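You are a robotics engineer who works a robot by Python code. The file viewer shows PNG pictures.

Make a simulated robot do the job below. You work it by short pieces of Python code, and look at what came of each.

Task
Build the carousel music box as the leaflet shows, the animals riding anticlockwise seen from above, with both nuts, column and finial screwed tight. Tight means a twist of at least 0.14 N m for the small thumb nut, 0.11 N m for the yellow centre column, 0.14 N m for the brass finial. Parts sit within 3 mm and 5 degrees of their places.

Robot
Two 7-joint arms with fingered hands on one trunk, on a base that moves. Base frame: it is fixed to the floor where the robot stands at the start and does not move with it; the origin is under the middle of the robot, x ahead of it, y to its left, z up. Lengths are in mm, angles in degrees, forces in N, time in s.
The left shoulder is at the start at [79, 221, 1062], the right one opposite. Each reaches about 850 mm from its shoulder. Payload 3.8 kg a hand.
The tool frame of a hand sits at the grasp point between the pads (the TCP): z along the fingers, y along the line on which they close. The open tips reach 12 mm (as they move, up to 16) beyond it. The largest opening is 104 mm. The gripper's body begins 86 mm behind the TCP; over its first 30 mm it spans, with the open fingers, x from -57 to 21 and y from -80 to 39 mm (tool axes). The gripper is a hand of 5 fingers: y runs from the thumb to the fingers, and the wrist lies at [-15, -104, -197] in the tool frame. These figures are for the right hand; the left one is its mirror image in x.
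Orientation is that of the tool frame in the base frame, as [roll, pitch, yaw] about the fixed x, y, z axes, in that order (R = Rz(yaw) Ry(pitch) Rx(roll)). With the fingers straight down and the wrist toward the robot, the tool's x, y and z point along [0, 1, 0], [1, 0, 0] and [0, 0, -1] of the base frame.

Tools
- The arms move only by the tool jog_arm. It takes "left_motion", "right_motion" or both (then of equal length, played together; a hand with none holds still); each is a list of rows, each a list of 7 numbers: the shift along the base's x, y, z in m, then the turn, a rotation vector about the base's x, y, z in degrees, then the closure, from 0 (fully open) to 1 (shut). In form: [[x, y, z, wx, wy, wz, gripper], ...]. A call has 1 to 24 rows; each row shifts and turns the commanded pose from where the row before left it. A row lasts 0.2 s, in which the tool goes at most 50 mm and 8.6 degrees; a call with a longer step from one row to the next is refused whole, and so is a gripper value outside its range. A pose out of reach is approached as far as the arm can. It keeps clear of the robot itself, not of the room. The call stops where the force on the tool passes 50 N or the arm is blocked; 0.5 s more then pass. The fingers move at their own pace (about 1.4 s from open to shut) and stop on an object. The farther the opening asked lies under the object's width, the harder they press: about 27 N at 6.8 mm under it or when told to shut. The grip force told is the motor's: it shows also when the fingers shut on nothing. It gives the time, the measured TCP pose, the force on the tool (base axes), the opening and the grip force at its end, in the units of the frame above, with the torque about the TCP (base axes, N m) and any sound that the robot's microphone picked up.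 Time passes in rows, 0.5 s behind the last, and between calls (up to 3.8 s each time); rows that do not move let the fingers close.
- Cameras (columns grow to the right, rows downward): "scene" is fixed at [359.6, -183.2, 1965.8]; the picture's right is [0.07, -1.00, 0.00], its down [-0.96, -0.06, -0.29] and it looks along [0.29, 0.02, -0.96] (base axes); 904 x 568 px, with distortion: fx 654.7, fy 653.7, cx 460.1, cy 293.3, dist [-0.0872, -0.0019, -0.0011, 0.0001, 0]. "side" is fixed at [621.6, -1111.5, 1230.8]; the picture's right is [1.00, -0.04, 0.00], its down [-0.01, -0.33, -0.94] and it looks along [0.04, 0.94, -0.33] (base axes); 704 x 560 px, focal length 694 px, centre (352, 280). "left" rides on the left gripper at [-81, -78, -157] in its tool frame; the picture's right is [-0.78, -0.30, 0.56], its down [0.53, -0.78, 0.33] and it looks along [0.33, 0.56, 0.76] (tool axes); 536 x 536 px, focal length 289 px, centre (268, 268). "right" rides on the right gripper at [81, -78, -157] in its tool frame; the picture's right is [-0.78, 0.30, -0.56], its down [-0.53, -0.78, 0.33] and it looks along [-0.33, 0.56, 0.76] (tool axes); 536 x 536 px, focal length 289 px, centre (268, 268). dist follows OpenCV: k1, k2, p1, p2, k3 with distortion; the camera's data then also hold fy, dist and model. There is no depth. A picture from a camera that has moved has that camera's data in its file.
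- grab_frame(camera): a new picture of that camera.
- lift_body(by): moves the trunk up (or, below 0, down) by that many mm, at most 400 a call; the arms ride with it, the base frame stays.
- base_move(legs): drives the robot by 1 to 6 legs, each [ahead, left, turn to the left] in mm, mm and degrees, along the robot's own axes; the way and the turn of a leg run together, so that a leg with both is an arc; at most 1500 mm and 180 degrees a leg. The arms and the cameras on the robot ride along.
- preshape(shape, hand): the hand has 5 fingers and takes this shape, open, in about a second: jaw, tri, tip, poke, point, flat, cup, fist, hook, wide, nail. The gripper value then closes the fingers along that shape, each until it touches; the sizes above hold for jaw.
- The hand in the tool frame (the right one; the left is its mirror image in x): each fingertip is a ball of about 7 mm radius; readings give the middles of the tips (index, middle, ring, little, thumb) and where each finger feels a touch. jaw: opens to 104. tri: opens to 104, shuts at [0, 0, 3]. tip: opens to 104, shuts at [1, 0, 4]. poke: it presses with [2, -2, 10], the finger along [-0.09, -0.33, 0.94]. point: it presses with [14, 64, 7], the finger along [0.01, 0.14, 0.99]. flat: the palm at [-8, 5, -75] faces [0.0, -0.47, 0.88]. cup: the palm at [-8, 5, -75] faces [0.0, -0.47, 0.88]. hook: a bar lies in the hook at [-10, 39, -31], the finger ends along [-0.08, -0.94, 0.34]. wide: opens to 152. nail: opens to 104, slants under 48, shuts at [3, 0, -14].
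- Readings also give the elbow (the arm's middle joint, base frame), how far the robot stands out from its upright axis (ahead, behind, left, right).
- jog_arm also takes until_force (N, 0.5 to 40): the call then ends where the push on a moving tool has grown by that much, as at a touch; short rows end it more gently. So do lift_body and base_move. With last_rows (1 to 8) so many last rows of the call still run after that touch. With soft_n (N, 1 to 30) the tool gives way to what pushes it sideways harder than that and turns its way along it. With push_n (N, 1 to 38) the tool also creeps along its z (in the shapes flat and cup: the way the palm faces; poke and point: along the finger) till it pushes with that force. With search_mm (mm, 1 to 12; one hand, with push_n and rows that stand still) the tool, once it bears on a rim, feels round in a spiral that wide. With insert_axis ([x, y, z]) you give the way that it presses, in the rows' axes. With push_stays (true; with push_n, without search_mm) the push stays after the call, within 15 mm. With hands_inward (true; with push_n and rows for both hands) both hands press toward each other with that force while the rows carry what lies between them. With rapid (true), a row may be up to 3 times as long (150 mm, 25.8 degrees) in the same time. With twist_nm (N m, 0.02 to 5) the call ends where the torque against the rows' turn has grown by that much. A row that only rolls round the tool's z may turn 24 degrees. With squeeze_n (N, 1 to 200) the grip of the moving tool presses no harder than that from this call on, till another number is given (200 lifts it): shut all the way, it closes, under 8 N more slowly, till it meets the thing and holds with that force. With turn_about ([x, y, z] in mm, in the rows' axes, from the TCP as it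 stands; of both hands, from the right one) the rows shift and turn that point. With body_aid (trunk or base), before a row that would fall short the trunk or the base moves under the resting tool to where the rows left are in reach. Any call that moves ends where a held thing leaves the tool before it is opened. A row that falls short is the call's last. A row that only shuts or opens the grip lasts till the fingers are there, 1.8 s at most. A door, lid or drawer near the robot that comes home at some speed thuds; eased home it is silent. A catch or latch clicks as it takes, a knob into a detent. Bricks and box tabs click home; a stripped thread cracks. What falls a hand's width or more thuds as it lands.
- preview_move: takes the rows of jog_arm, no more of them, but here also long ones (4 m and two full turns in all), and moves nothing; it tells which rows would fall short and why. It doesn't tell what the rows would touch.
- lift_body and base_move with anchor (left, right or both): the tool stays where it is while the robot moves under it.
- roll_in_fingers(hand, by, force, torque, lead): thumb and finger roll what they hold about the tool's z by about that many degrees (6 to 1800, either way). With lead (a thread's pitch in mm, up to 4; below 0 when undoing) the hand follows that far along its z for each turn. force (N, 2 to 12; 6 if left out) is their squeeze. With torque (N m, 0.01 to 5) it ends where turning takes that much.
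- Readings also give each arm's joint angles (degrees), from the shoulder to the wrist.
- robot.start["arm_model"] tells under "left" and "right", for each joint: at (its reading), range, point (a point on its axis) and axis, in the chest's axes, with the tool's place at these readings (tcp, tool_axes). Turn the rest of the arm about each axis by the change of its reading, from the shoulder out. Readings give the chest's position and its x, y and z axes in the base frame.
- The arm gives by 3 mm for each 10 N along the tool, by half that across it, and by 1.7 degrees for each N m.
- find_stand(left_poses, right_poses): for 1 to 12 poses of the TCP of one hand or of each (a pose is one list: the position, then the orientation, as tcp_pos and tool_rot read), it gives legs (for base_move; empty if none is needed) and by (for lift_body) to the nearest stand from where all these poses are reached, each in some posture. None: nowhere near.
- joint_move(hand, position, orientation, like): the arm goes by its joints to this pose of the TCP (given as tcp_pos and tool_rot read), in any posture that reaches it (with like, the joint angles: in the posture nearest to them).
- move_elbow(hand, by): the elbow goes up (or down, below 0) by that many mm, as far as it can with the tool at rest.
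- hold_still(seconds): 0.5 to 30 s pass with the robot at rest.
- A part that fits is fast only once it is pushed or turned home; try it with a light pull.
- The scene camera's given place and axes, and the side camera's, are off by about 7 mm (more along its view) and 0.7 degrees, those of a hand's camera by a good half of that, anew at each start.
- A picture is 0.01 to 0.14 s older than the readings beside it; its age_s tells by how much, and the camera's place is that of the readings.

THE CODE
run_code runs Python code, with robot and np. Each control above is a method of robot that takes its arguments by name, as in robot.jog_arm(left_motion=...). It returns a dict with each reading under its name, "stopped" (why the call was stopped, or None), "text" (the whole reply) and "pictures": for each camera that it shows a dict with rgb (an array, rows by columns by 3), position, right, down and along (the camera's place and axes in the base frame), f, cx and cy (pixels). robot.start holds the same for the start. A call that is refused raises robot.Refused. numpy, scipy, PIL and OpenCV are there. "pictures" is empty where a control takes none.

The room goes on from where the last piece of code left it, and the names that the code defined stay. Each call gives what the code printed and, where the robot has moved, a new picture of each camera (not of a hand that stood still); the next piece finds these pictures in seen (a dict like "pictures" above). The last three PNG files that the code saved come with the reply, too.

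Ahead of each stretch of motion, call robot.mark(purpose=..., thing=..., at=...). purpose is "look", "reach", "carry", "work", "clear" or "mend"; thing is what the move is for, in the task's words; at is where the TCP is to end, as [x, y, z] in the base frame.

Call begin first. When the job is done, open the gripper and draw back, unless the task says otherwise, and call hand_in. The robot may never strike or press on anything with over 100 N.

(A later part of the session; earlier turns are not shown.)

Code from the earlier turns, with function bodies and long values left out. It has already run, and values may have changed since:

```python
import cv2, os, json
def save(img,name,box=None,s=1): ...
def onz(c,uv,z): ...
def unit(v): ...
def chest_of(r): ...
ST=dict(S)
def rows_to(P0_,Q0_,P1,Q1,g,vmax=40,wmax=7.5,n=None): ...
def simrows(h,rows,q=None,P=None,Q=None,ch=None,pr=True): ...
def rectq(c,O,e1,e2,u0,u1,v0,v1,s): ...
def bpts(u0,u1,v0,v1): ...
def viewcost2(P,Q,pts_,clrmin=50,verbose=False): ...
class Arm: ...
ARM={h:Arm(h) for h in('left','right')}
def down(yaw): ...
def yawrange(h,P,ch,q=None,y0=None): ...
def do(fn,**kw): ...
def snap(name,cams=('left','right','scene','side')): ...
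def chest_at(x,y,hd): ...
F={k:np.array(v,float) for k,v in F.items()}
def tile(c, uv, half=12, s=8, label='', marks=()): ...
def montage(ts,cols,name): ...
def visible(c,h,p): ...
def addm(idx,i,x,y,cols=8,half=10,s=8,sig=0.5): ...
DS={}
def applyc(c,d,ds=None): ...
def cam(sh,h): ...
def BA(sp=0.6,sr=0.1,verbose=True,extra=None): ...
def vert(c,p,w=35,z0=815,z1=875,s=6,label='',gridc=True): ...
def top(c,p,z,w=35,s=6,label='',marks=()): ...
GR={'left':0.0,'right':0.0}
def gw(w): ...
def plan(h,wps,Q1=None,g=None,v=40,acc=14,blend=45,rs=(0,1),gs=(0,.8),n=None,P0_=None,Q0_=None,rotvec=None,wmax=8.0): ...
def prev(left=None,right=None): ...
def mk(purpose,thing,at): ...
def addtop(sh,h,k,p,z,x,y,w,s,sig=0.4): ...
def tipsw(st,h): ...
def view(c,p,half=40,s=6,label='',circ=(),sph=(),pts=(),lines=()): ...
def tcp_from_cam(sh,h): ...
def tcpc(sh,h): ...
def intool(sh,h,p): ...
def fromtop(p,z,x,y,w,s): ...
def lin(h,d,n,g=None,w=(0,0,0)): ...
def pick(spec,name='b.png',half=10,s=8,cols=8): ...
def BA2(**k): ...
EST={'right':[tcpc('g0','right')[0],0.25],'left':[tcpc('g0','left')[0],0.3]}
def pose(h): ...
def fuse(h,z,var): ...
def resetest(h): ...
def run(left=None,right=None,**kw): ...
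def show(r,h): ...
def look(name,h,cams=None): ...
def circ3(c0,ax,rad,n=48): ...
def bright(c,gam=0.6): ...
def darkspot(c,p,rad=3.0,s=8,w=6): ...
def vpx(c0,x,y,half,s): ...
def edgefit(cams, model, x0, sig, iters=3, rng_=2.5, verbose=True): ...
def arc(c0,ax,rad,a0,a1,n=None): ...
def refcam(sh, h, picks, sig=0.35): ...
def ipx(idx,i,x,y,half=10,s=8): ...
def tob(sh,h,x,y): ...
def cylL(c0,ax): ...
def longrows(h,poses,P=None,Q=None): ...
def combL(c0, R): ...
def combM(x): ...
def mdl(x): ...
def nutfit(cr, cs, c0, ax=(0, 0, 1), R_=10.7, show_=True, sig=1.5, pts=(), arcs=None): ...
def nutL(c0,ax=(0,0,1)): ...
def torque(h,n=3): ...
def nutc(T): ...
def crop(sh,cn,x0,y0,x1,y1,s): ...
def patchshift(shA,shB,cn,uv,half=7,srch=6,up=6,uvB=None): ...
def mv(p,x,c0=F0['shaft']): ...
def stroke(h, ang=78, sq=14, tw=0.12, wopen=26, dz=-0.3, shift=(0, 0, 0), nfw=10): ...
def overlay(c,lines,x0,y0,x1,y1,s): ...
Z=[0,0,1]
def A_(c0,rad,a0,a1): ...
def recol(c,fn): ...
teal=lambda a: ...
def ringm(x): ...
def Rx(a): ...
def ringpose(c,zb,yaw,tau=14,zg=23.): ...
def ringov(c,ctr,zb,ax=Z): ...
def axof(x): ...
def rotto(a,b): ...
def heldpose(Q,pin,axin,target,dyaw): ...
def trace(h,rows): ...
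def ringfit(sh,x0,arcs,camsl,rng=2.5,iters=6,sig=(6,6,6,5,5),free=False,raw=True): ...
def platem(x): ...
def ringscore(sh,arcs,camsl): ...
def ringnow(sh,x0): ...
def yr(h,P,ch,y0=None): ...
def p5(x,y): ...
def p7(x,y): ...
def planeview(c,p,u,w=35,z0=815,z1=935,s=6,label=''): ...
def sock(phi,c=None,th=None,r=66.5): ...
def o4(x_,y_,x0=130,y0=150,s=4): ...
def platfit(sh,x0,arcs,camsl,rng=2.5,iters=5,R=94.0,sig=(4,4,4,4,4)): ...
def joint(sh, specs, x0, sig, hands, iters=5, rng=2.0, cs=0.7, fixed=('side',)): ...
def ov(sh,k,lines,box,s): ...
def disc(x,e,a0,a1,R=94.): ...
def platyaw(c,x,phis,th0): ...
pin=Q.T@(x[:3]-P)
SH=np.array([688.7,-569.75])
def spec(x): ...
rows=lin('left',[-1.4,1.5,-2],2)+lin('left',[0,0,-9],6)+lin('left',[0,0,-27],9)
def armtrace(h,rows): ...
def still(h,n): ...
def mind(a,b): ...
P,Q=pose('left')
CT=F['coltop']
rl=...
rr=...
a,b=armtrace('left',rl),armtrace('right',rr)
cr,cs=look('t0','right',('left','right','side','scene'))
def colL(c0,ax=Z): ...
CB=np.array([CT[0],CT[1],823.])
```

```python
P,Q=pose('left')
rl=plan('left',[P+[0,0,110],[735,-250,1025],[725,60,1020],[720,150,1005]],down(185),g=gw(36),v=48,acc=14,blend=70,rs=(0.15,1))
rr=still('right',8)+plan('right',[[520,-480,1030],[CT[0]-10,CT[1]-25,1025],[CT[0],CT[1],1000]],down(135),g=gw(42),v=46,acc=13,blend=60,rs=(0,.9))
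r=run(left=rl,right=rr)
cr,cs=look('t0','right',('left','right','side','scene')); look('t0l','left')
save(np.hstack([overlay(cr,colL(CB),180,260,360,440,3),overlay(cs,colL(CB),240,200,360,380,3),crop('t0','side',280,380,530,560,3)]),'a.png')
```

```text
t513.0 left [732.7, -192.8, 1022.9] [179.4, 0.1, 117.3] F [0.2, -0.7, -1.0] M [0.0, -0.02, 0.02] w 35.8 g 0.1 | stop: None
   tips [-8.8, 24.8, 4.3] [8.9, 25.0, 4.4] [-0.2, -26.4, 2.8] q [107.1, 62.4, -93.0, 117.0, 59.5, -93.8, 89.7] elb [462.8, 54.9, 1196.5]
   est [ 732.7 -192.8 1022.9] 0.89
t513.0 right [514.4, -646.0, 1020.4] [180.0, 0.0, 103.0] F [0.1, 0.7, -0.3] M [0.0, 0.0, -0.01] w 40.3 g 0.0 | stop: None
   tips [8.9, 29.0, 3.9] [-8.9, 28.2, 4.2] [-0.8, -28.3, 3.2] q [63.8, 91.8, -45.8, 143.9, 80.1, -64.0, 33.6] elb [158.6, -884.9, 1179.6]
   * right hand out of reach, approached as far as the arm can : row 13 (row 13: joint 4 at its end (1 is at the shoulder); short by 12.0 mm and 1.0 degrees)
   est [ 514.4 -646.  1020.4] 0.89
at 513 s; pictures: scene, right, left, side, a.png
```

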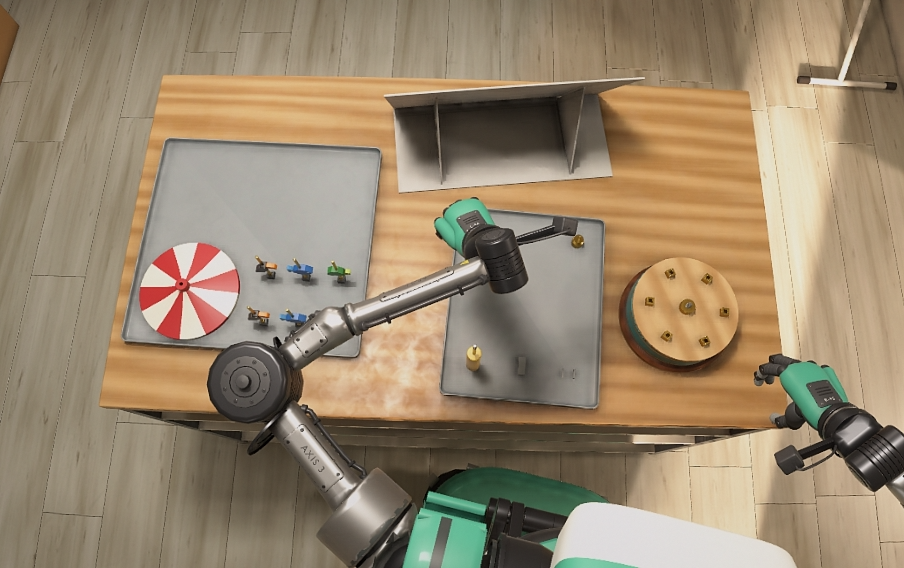

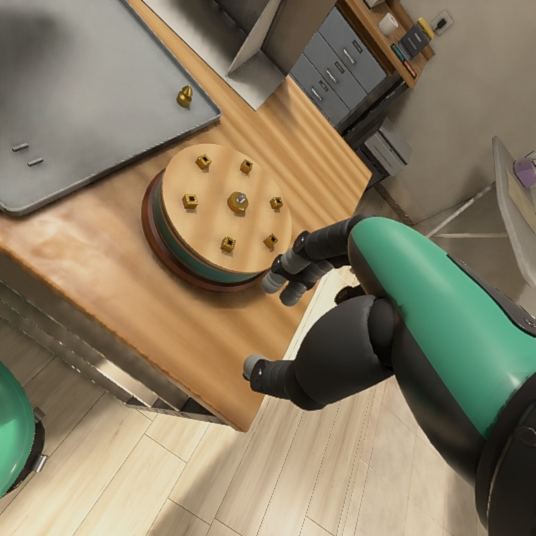

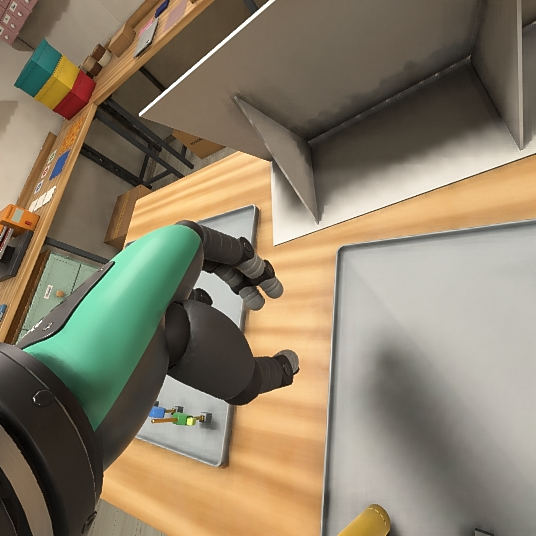

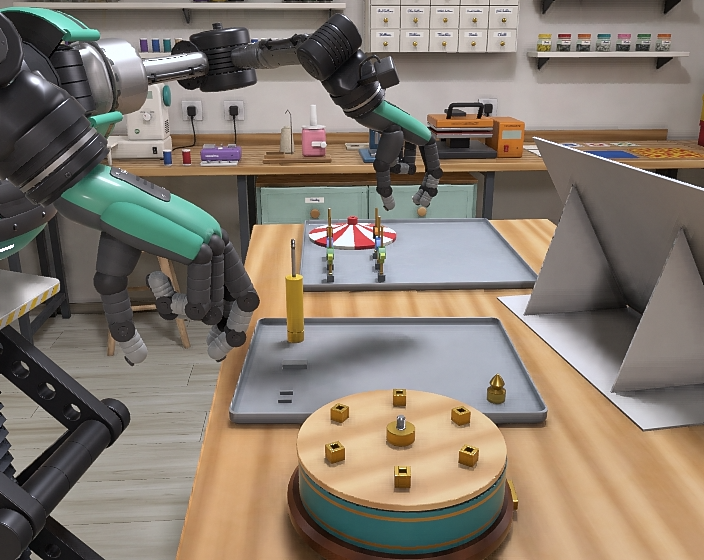

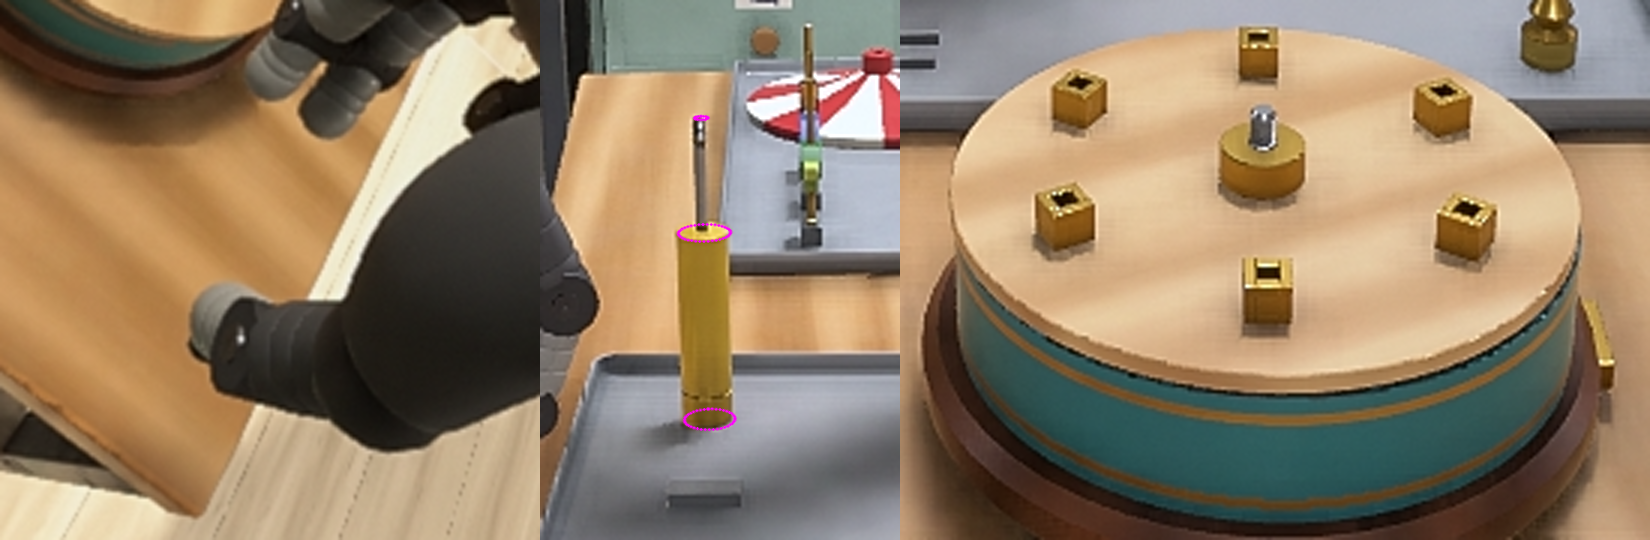

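```python
rl=plan('left',[[725,60,1020],[720,150,1005]],down(185),v=46,acc=14,blend=70)
rr=plan('right',[[590,-530,1030],[CT[0]+5,CT[1]-35,1025],[CT[0],CT[1],1000]],down(135),g=gw(42),v=44,acc=12,blend=70,rs=(0,.9))
n=max(len(rl),len(rr)); print(len(rl),len(rr),mind(armtrace('left',rl),armtrace('right',rr)))
def prevok(left=None,right=None):
    n=max(len(left or []),len(right or [])); kw={h+'_motion':list(rw)+[[0,0,0,0,0,0,rw[-1][6]]]*(n-len(rw)) for h,rw in(('left',left),('right',right)) if rw}
    if n>24:
        k=int(np.ceil(n/24)); kw={h:[list(np.r_[np.sum(np.array(rw[i:i+k])[:,:6],0),rw[min(i+k,n)-1][6]].astype(float)) for i in range(0,n,k)] for h,rw in kw.items()}
    t=robot.preview_move(**kw)['text']; ok='every row is in reach' in t
    if not ok: print(t[:900])
    return ok
if prevok(rl,rr):
    r=run(left=rl,right=rr)
    cr,cs=look('t1','right',('left','right','side','scene')); look('t1l','left')
    save(overlay(cr,colL(CB),160,240,400,480,4),'a.png')
```

```text
11 14 [399. 402. 407. 400. 396. 396. 401. 403. 396. 375. 347. 319. 302. 294.]
t516.3 left [719.2, 152.6, 1006.2] [180.0, -0.4, -175.0] F [-0.2, -0.5, 0.7] M [-0.03, 0.0, 0.03] w 35.8 g 0.1 | stop: None
   tips [-8.8, 24.8, 4.3] [8.9, 25.0, 4.4] [-0.2, -26.4, 2.8] q [103.9, 80.2, -92.6, 85.9, 55.1, -106.2, 104.0] elb [392.1, 106.4, 1178.5]
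   est [ 719.34  152.16 1006.  ] 0.81
t516.3 right [577.6, -205.7, 997.6] [-179.9, 0.0, 134.8] F [0.4, -0.1, 0.3] M [-0.02, 0.01, 0.03] w 40.3 g 0.1 | stop: None
   tips [8.9, 29.0, 3.9] [-8.9, 28.2, 4.2] [-0.8, -28.3, 3.2] q [83.0, -2.4, -75.3, 99.4, 53.6, -79.3, 41.9] elb [476.2, -602.0, 1105.2]
   est [ 577.74 -205.7   998.03] 0.81
at 516 s; pictures: scene, right, left, side, a.png
```

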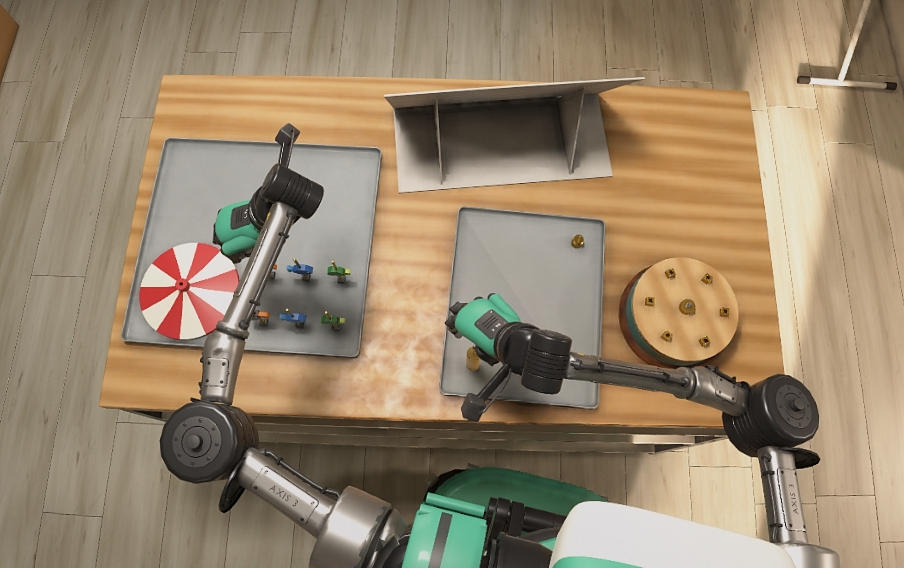

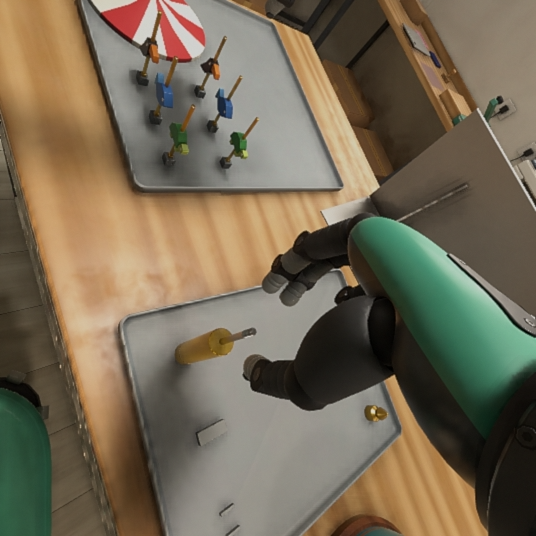

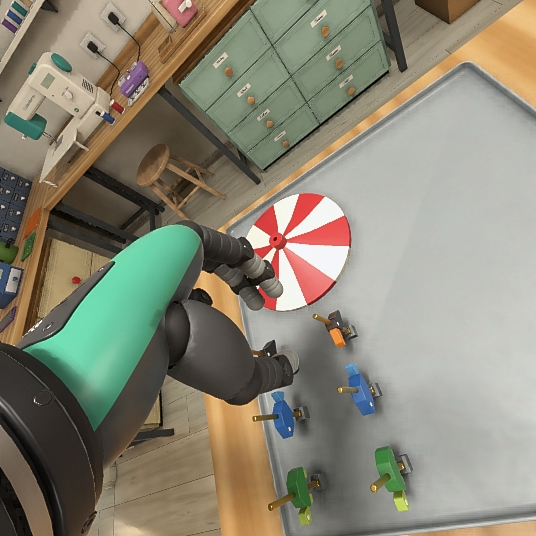

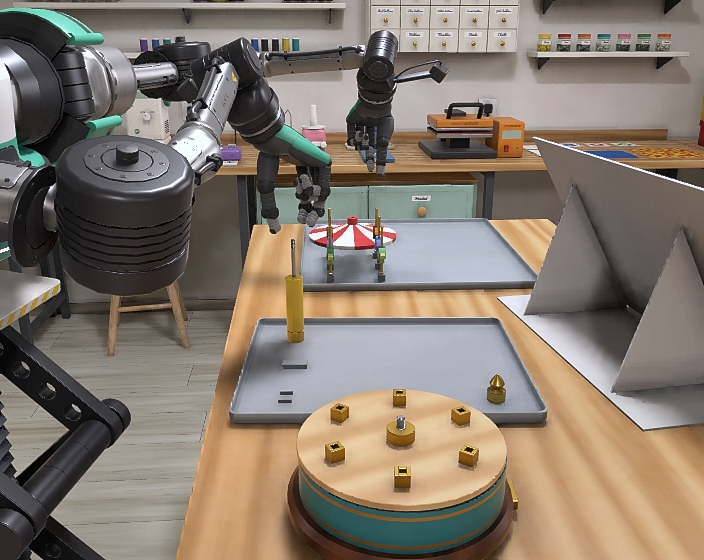

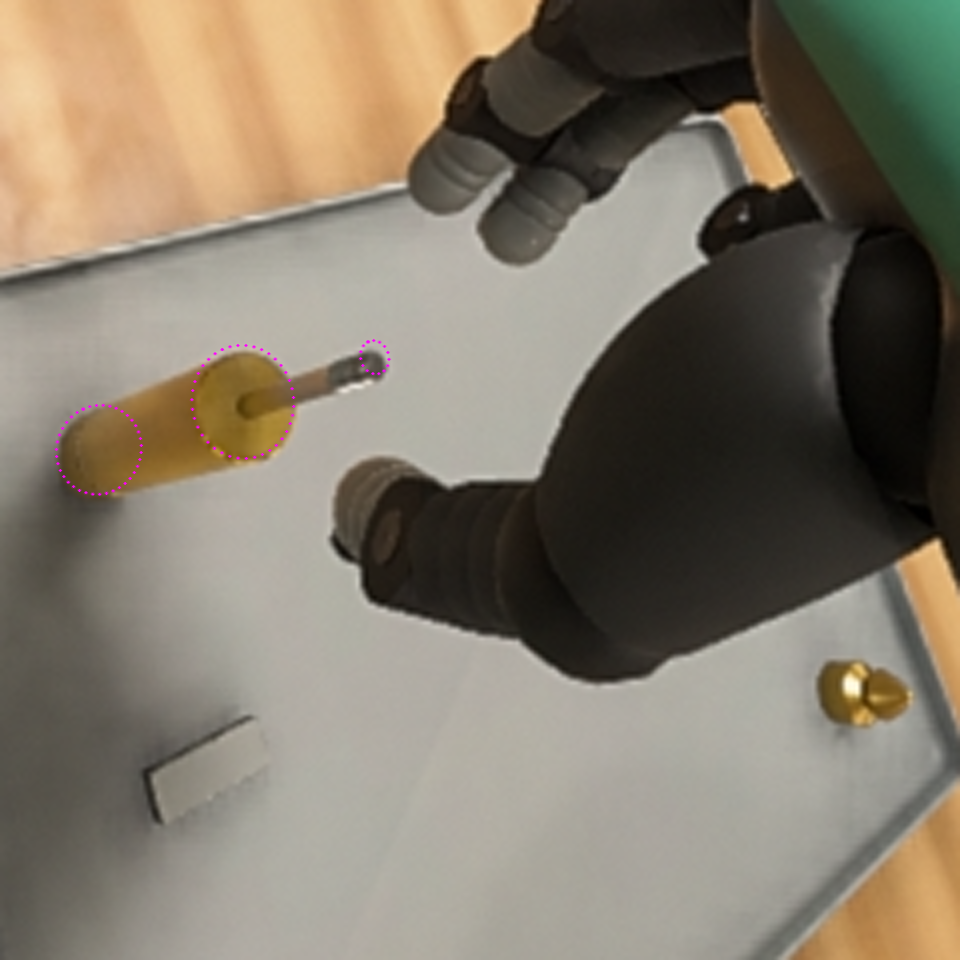

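```python
p1=onz(cr,o4(371,364,160,240),972); p2=onz(cr,o4(244,406,160,240),917); print(p1,p2)
CT2=(p1+p2)/2; P,Q=pose('right'); G=np.r_[CT2[:2],910]-Q@np.array([0,1.0,0]); print(G-P)
r=run(right=plan('right',[[G[0],G[1],P[2]-15],G],g=gw(36),v=18,acc=8,blend=8,gs=(0.4,1)),until_force=3)
cr,cs=look('t2','right'); CB=np.r_[CT2[:2],823.]
save(np.hstack([overlay(cr,colL(CB),160,240,400,420,4),overlay(cs,colL(CB),240,200,360,380,4)]),'a.png')
```

```text
[ 577.2 -206.7  972. ] [ 578.04 -206.85  917.  ]
[ -0.18  -2.   -87.91]
t520.2 right [577.8, -206.2, 910.5] [-179.9, 0.1, 135.1] F [0.5, -0.9, 0.7] M [0.0, -0.01, -0.01] w 35.3 g 0.0 | stop: None
   tips [9.4, 25.3, 3.7] [-8.0, 26.0, 3.6] [-0.6, -26.1, 2.3] q [76.0, 0.1, -83.6, 98.7, 45.7, -71.2, 43.0] elb [461.2, -611.9, 1069.5]
   est [ 577.27 -206.97  910.2 ] 0.57
at 520 s; pictures: scene, right, side, a.png
```

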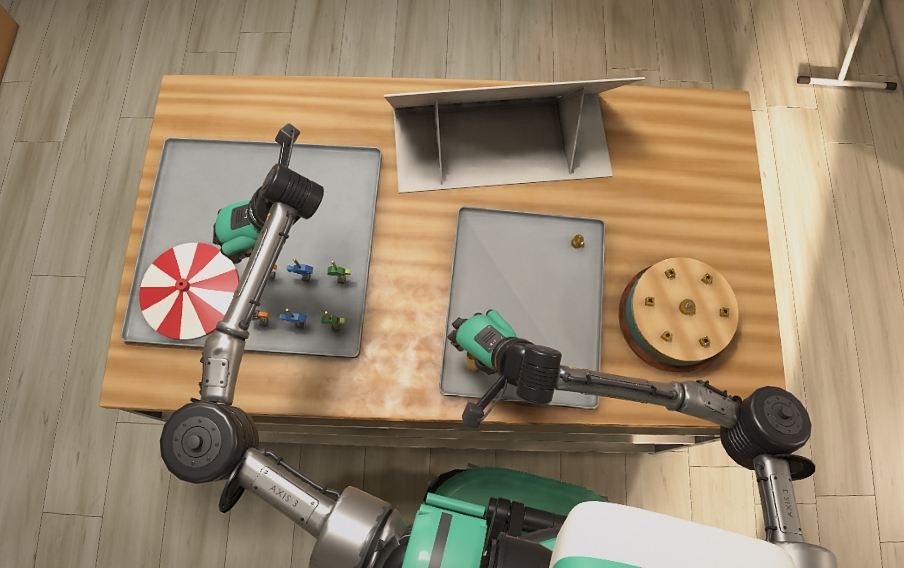

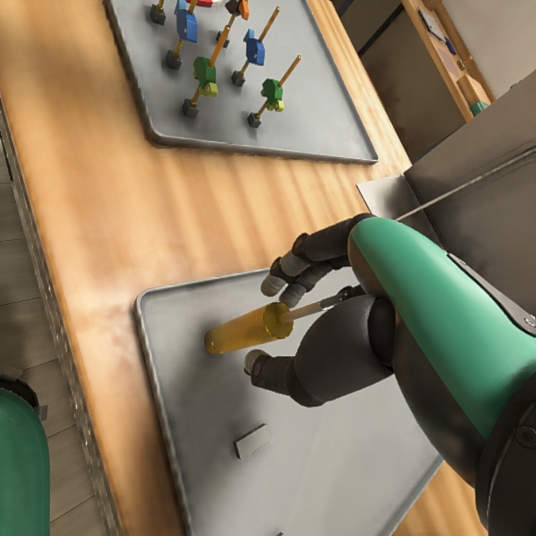

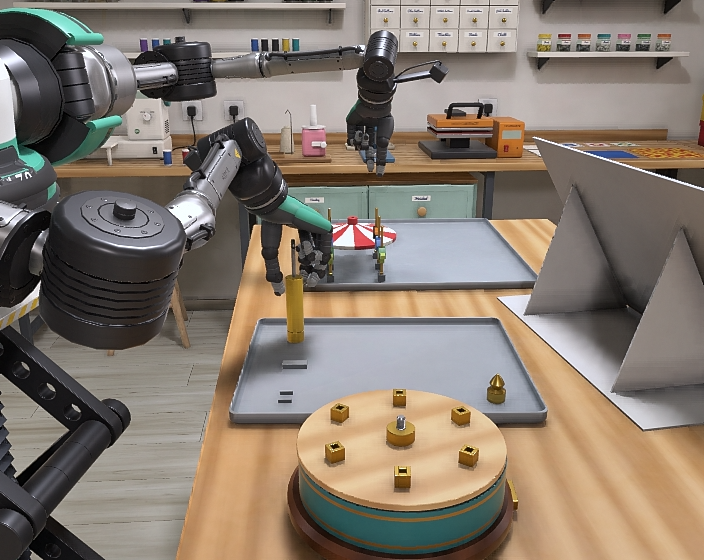

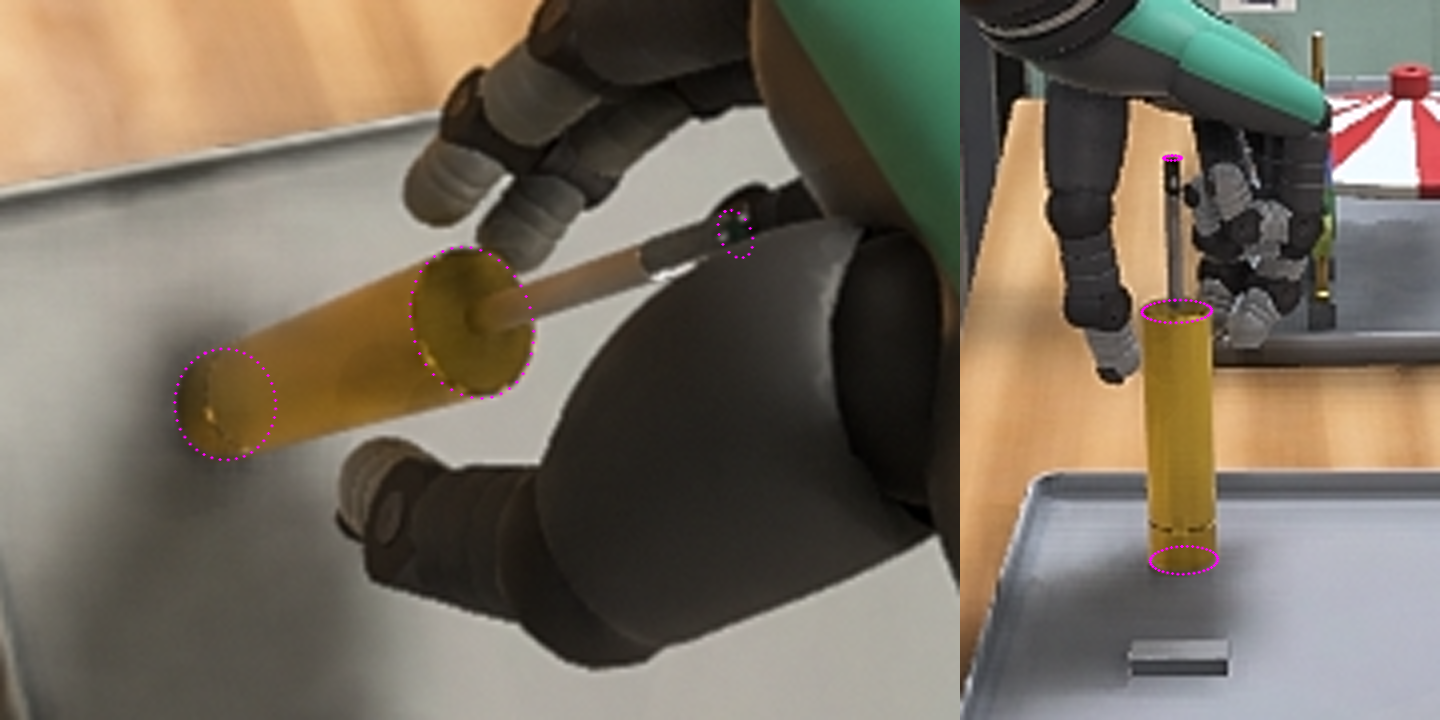

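```python
r=run(right=[[0,0,0,0,0,0,1.0]]*3,squeeze_n=12)
look('t3','right'); P,Q=tcpc('t3','right'); cin=Q.T@(CB-P); print(cin)
P,Q=pose('right'); H=np.r_[SH,921]-Q@cin
mk('carry','yellow centre column onto the shaft',H-[0,0,18])
rows=plan('right',[P+[0,0,112],[H[0]-8,H[1]+30,1026],H],v=40,acc=11,blend=70)
for p_,q_ in trace('right',rows): print(p_.round(),end=' ')
if prevok(right=rows):
    r=run(right=rows)
    cr,cs=look('t4','right'); P,Q=tcpc('t4','right'); cb=P+Q@cin; print(cb)
    save(np.hstack([overlay(cr,colL(cb),160,240,400,420,4),overlay(cs,colL(cb),340,265,460,445,4)]),'a.png')
```

```text
t522.1 right [577.9, -206.3, 910.4] [-179.7, 0.1, 134.9] F [0.0, 0.6, 0.3] M [-0.02, 0.01, 0.0] w 16.1 g 12.2 | stop: None
   tips [9.5, 14.7, 3.9] [-9.2, 14.3, 3.4] [0.9, -16.3, 3.0] q [76.0, 0.1, -83.6, 98.7, 45.7, -71.2, 43.0] elb [461.2, -611.9, 1069.5]
   * right_mean force : [0.01, -0.04, -0.07]
   * right_touch : [[6.6, 11.3, 3.7], [-6.4, 9.8, 3.8], None, None, [0.7, -11.2, 3.3]]
   est [ 577.39 -207.06  910.49] 0.48
[ 0.04  0.71 87.48]
[ 577. -207.  921.] [ 577. -207.  942.] [ 578. -208.  973.] [ 583. -225. 1007.] [ 593. -257. 1022.] [ 604. -294. 1023.] [ 616. -330. 1024.] [ 627. -367. 1024.] [ 638. -403. 1025.] [ 649. -439. 1025.] [ 661. -476. 1025.] [ 672. -512. 1024.] [ 681. -542. 1021.] [ 686. -561. 1014.] [ 688. -570. 1008.] t525.5 right [690.1, -569.6, 1010.8] [-179.8, 0.0, 135.1] F [-0.2, 0.7, -0.8] M [-0.05, 0.02, -0.01] w 15.4 g 12.0 | stop: None
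   tips [9.5, 14.7, 3.9] [-9.2, 14.3, 3.4] [-0.1, -15.7, 2.1] q [74.8, 45.9, -55.3, 100.4, 82.2, -73.9, -7.2] elb [367.0, -820.4, 1100.9]
   * right_touch : [[6.6, 11.0, 4.3], [-6.4, 11.4, 4.4], None, None, [-0.1, -10.9, 2.7]]
   est [ 689.62 -569.67 1010.14] 0.76
[ 689.29 -569.76  921.93]
at 526 s; pictures: scene, right, side, a.png
```

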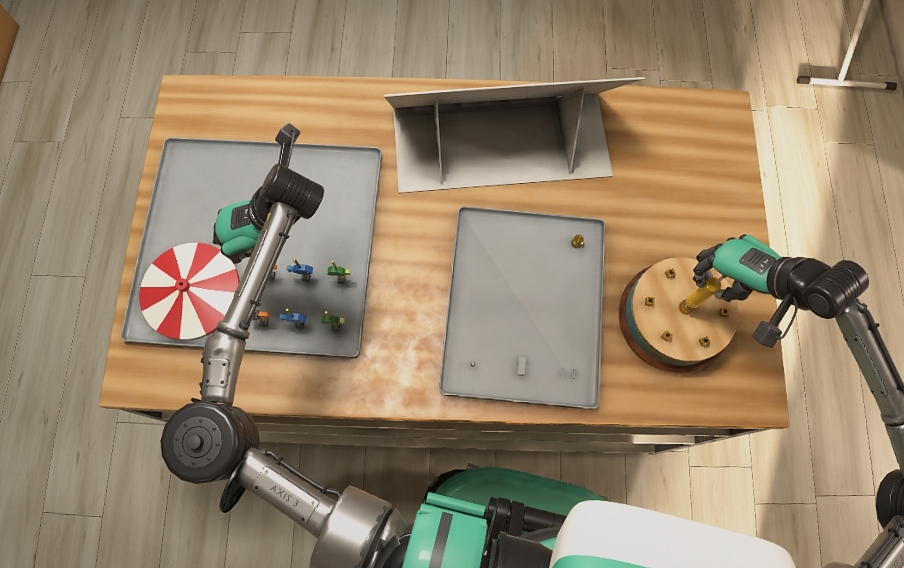

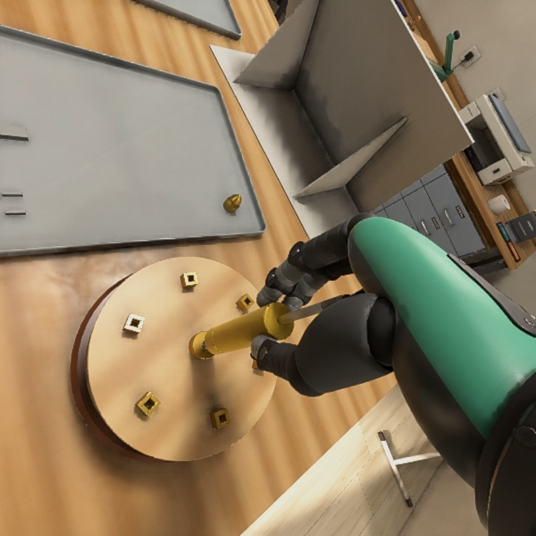

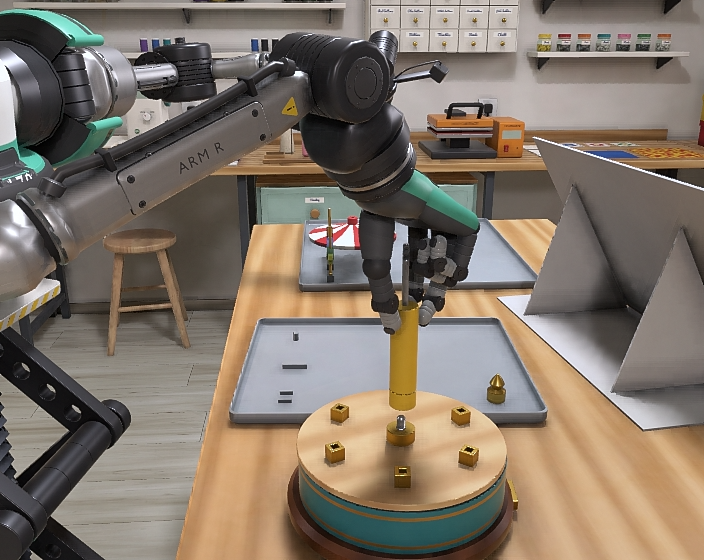

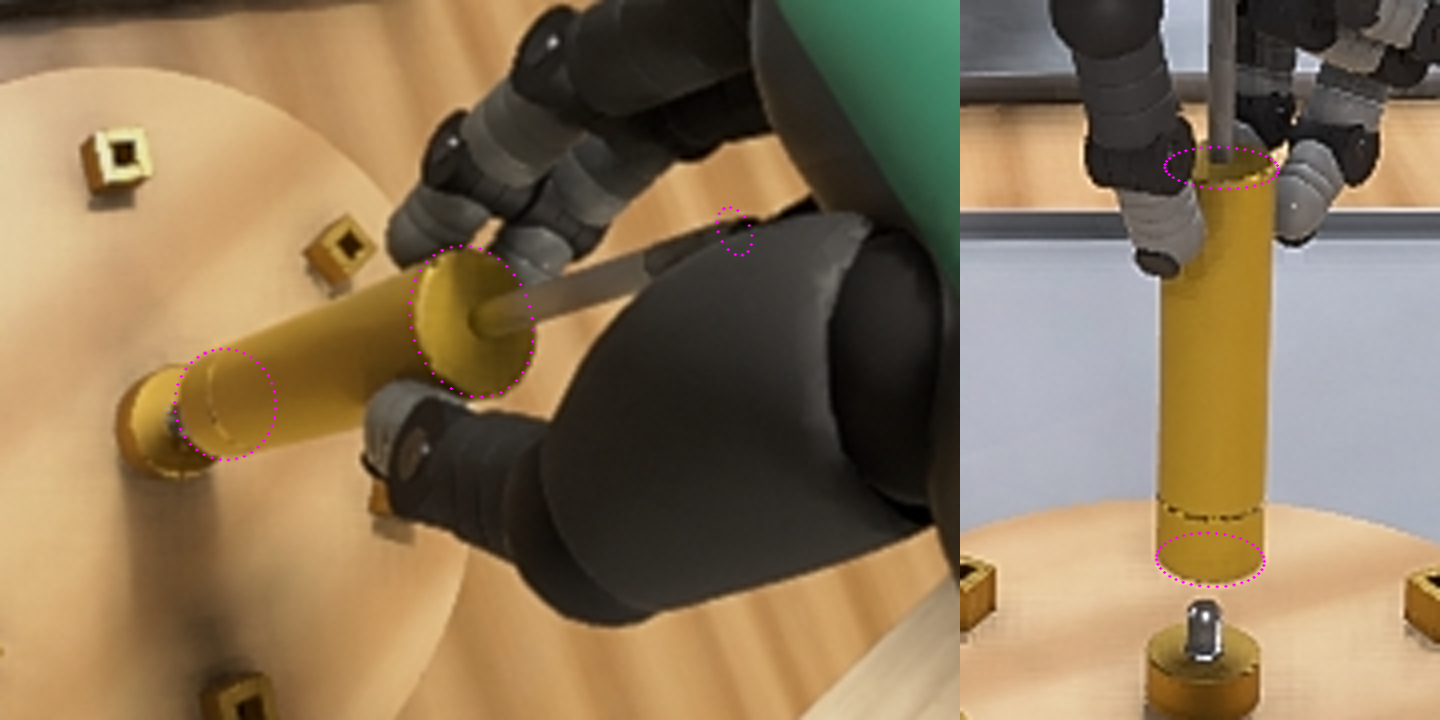

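```python
PLT=np.array([688.65,-569.75,886.0,0,0])
def cylsil(c,c0,ax,rad,t0,t1,n=14):
    ax=unit(ax); d=np.array(c0)-c['position']; d-=ax*(d@ax); D=np.linalg.norm(d); d/=D; e=np.cross(ax,d); k=rad/D
    return [np.array(c0)+rad*(s*e*np.sqrt(1-k*k)-d*k)+np.linspace(t0,t1,n)[:,None]*ax for s in(1,-1)]
def spec0(x): return [('side',disc(x,'t',5,175)),('side',disc(x,'b',-160,-20)),('right',disc(x,'t',-20,110))]
DS[('t0','right')]=DS.get(('t0','right'),np.zeros(6))
xx=joint('t0',spec0,PLT,[1,.15,1,1,1],['right'],rng=1.5,cs=0.6)
PLT=xx.copy()
cS,cR=cam('t4','side'),cam('t4','right')
def spec(x):
    ax=axof(x); c0=np.array(x[:3])
    return [('side',L) for L in cylsil(cS,c0,ax,x[5],2,68)]+[('right',L) for L in cylsil(cR,c0,ax,x[5],18,70)]+[('side',arc(c0,ax,x[5],-150,-30,n=10)),
      ('right',disc(PLT,'t',40,140)),('right',disc(PLT,'t',-140,-50))]
x=joint('t4',spec,np.r_[cb,0,0,11.8],[2,2,2,2,2,.5],['right'],rng=2.0,cs=0.6)
save(np.hstack([ov('t4','right',spec(x),(60,240,300,480),3),ov('t4','side',spec(x),(340,265,460,445),4)]),'a.png')
print(platyaw(cam('t4','right'),PLT,[90,150,210,270],-5))
```

```text
fit [ 688.57 -569.85  886.7    -0.1     0.06    0.04    0.3     0.29] +- [0.09 0.26 0.18 0.06 0.05 0.5  0.32 0.46] med res 0.10179769690327214
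fit [ 689.26 -569.27  922.31   -0.22   -0.47   11.73   -0.46    0.51    0.46] +- [0.18 0.25 0.19 0.26 0.33 0.06 0.15 0.08 0.2 ] med res 0.183221100339253
[[-5.  66.5]
 [-5.1 66.1]
 [-5.  65.7]
 [-4.7 66. ]]
at 526 s; pictures: a.png
```

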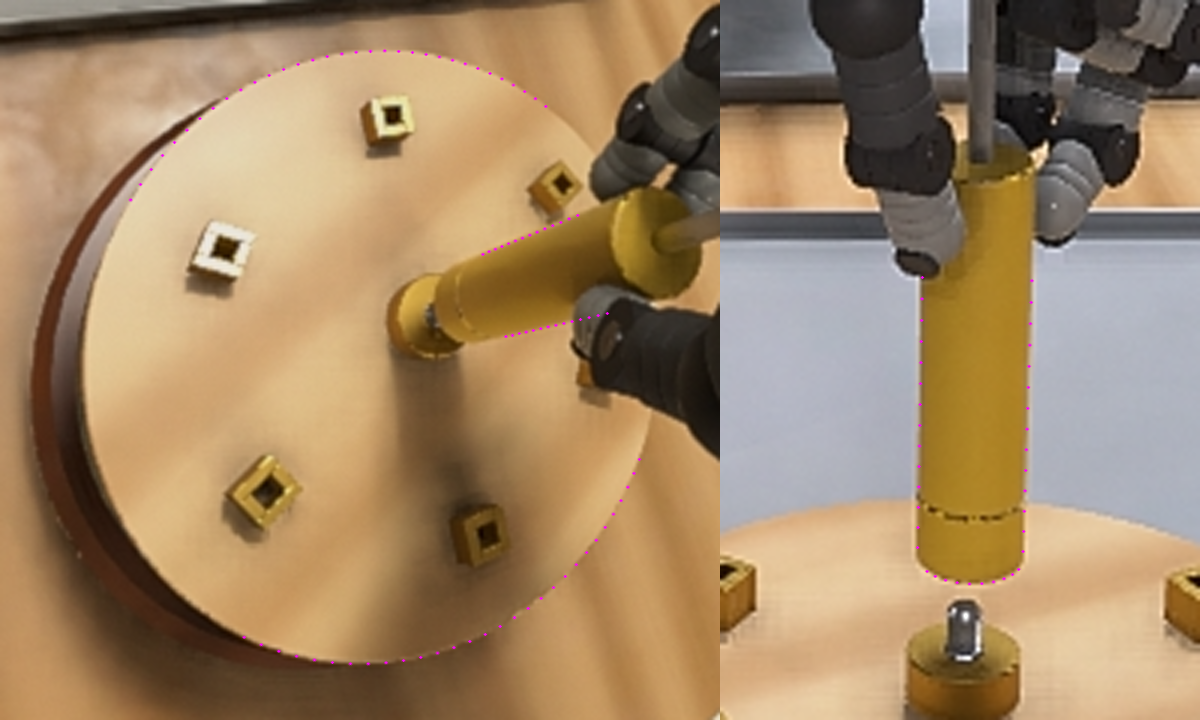

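```python
P,Q=tcpc('t4','right'); cin=Q.T@(x[:3]-P); cax=Q.T@axof(x); EST['right']=[P.copy(),0.3]; print(P,cin)
rows=lin('right',[-0.65,-0.5,-7],2)+lin('right',[0,0,-18],12)
r=run(right=rows,until_force=3)
cr,cs=look('t5','right'); P,Q=tcpc('t5','right'); cb=P+Q@cin; print(cb)
save(np.hstack([overlay(cr,colL(cb),160,240,400,420,4),overlay(cs,colL(cb),340,275,460,455,4)]),'a.png')
```

```text
[ 688.59 -569.72 1009.88] [-0.28  0.99 87.57]
t528.5 right [688.9, -569.9, 992.5] [-179.7, 0.1, 134.8] F [-0.4, 0.2, 1.7] M [0.02, 0.03, 0.0] w 15.4 g 11.8 | stop: stopped in row 13 (right hand): the force on the tool changed by as much as was asked; the commanded pose now lies on the row's line, as far along as the tool got
   tips [9.5, 14.7, 3.9] [-9.2, 14.3, 3.4] [-0.1, -15.7, 2.1] q [73.3, 46.6, -56.9, 100.8, 81.4, -71.3, -7.6] elb [359.2, -820.6, 1099.0]
   * right_touch : [[5.9, 10.6, 4.2], [-7.0, 9.6, 4.0], None, None, [0.5, -10.5, 2.5]]
   est [ 688.9 -569.9  992.5] 0.89
[ 688.76 -570.01  904.32]
at 529 s; pictures: scene, right, side, a.png
```

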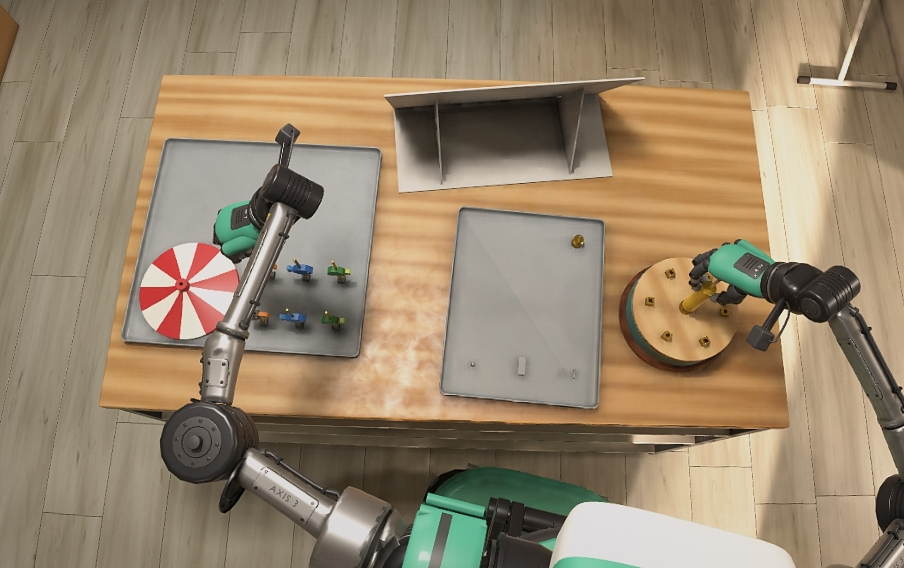

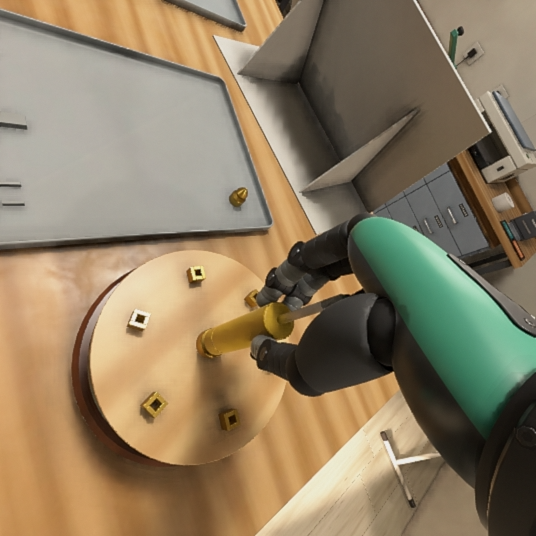

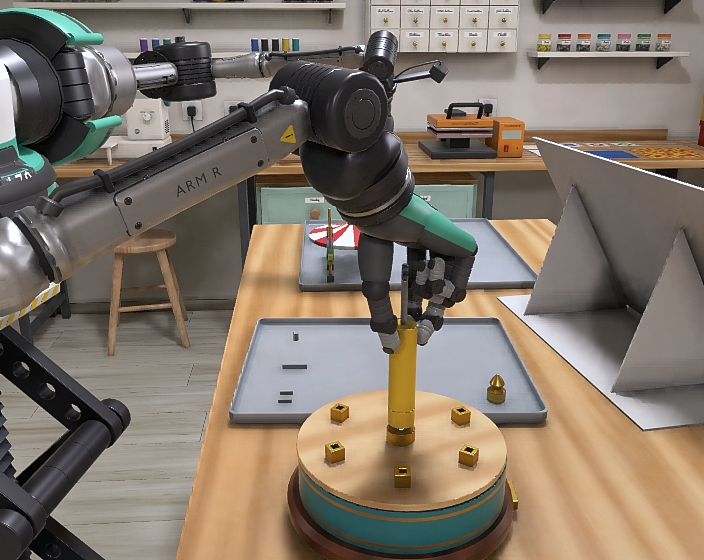

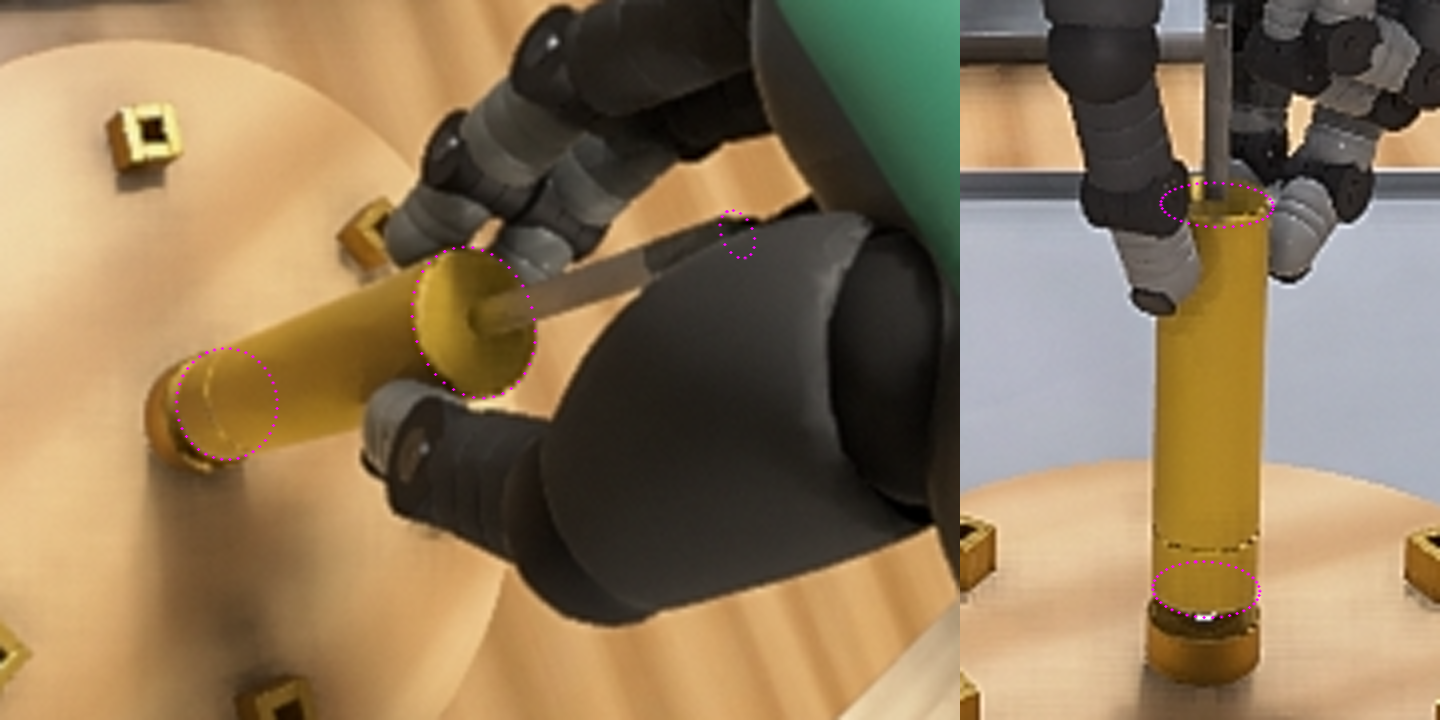

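```python
def roll(h,ang,vmax=14,g=None,acc=5):
    g=GR[h] if g is None else g; n=1
    while True:
        k=np.arange(1,n+1); sp=np.minimum(vmax,acc*np.minimum(k,n+1-k))
        if sp.sum()>=abs(ang): break
        n+=1
    return [[0,0,0,0,0,float(a),g] for a in sp/sp.sum()*ang]
mk('work','screw the yellow centre column on',[688.7,-569.9,986])
rows=roll('right',-135,12)
if prevok(right=rows):
    r=run(right=rows,twist_nm=0.1)
    cr,cs=look('t6','right')
    def colgap(sh):
        return vert(cam(sh,'side'),SH.tolist()+[900],20,885,925,10,sh)
    save(np.hstack([colgap('t5'),colgap('t6'),crop('t6','right',160,250,360,450,2)]),'a.png')
```

```text
t531.7 right [689.2, -569.8, 992.1] [179.9, -0.4, -0.4] F [-1.5, 2.3, 1.7] M [0.01, -0.03, 0.0] w 15.9 g 11.9 | stop: None
   tips [8.4, 13.5, 4.4] [-9.2, 14.3, 3.4] [-0.9, -16.7, 3.0] q [105.5, 19.4, -97.9, 83.6, 75.3, -115.2, 139.4] elb [454.0, -713.9, 1208.3]
   * right_touch : [[5.9, 9.9, 4.0], [-5.5, 9.5, 4.1], None, None, [-1.3, -11.8, 3.5]]
   est [ 688.94 -569.89  992.05] 0.78
at 532 s; pictures: scene, right, side, a.png
```

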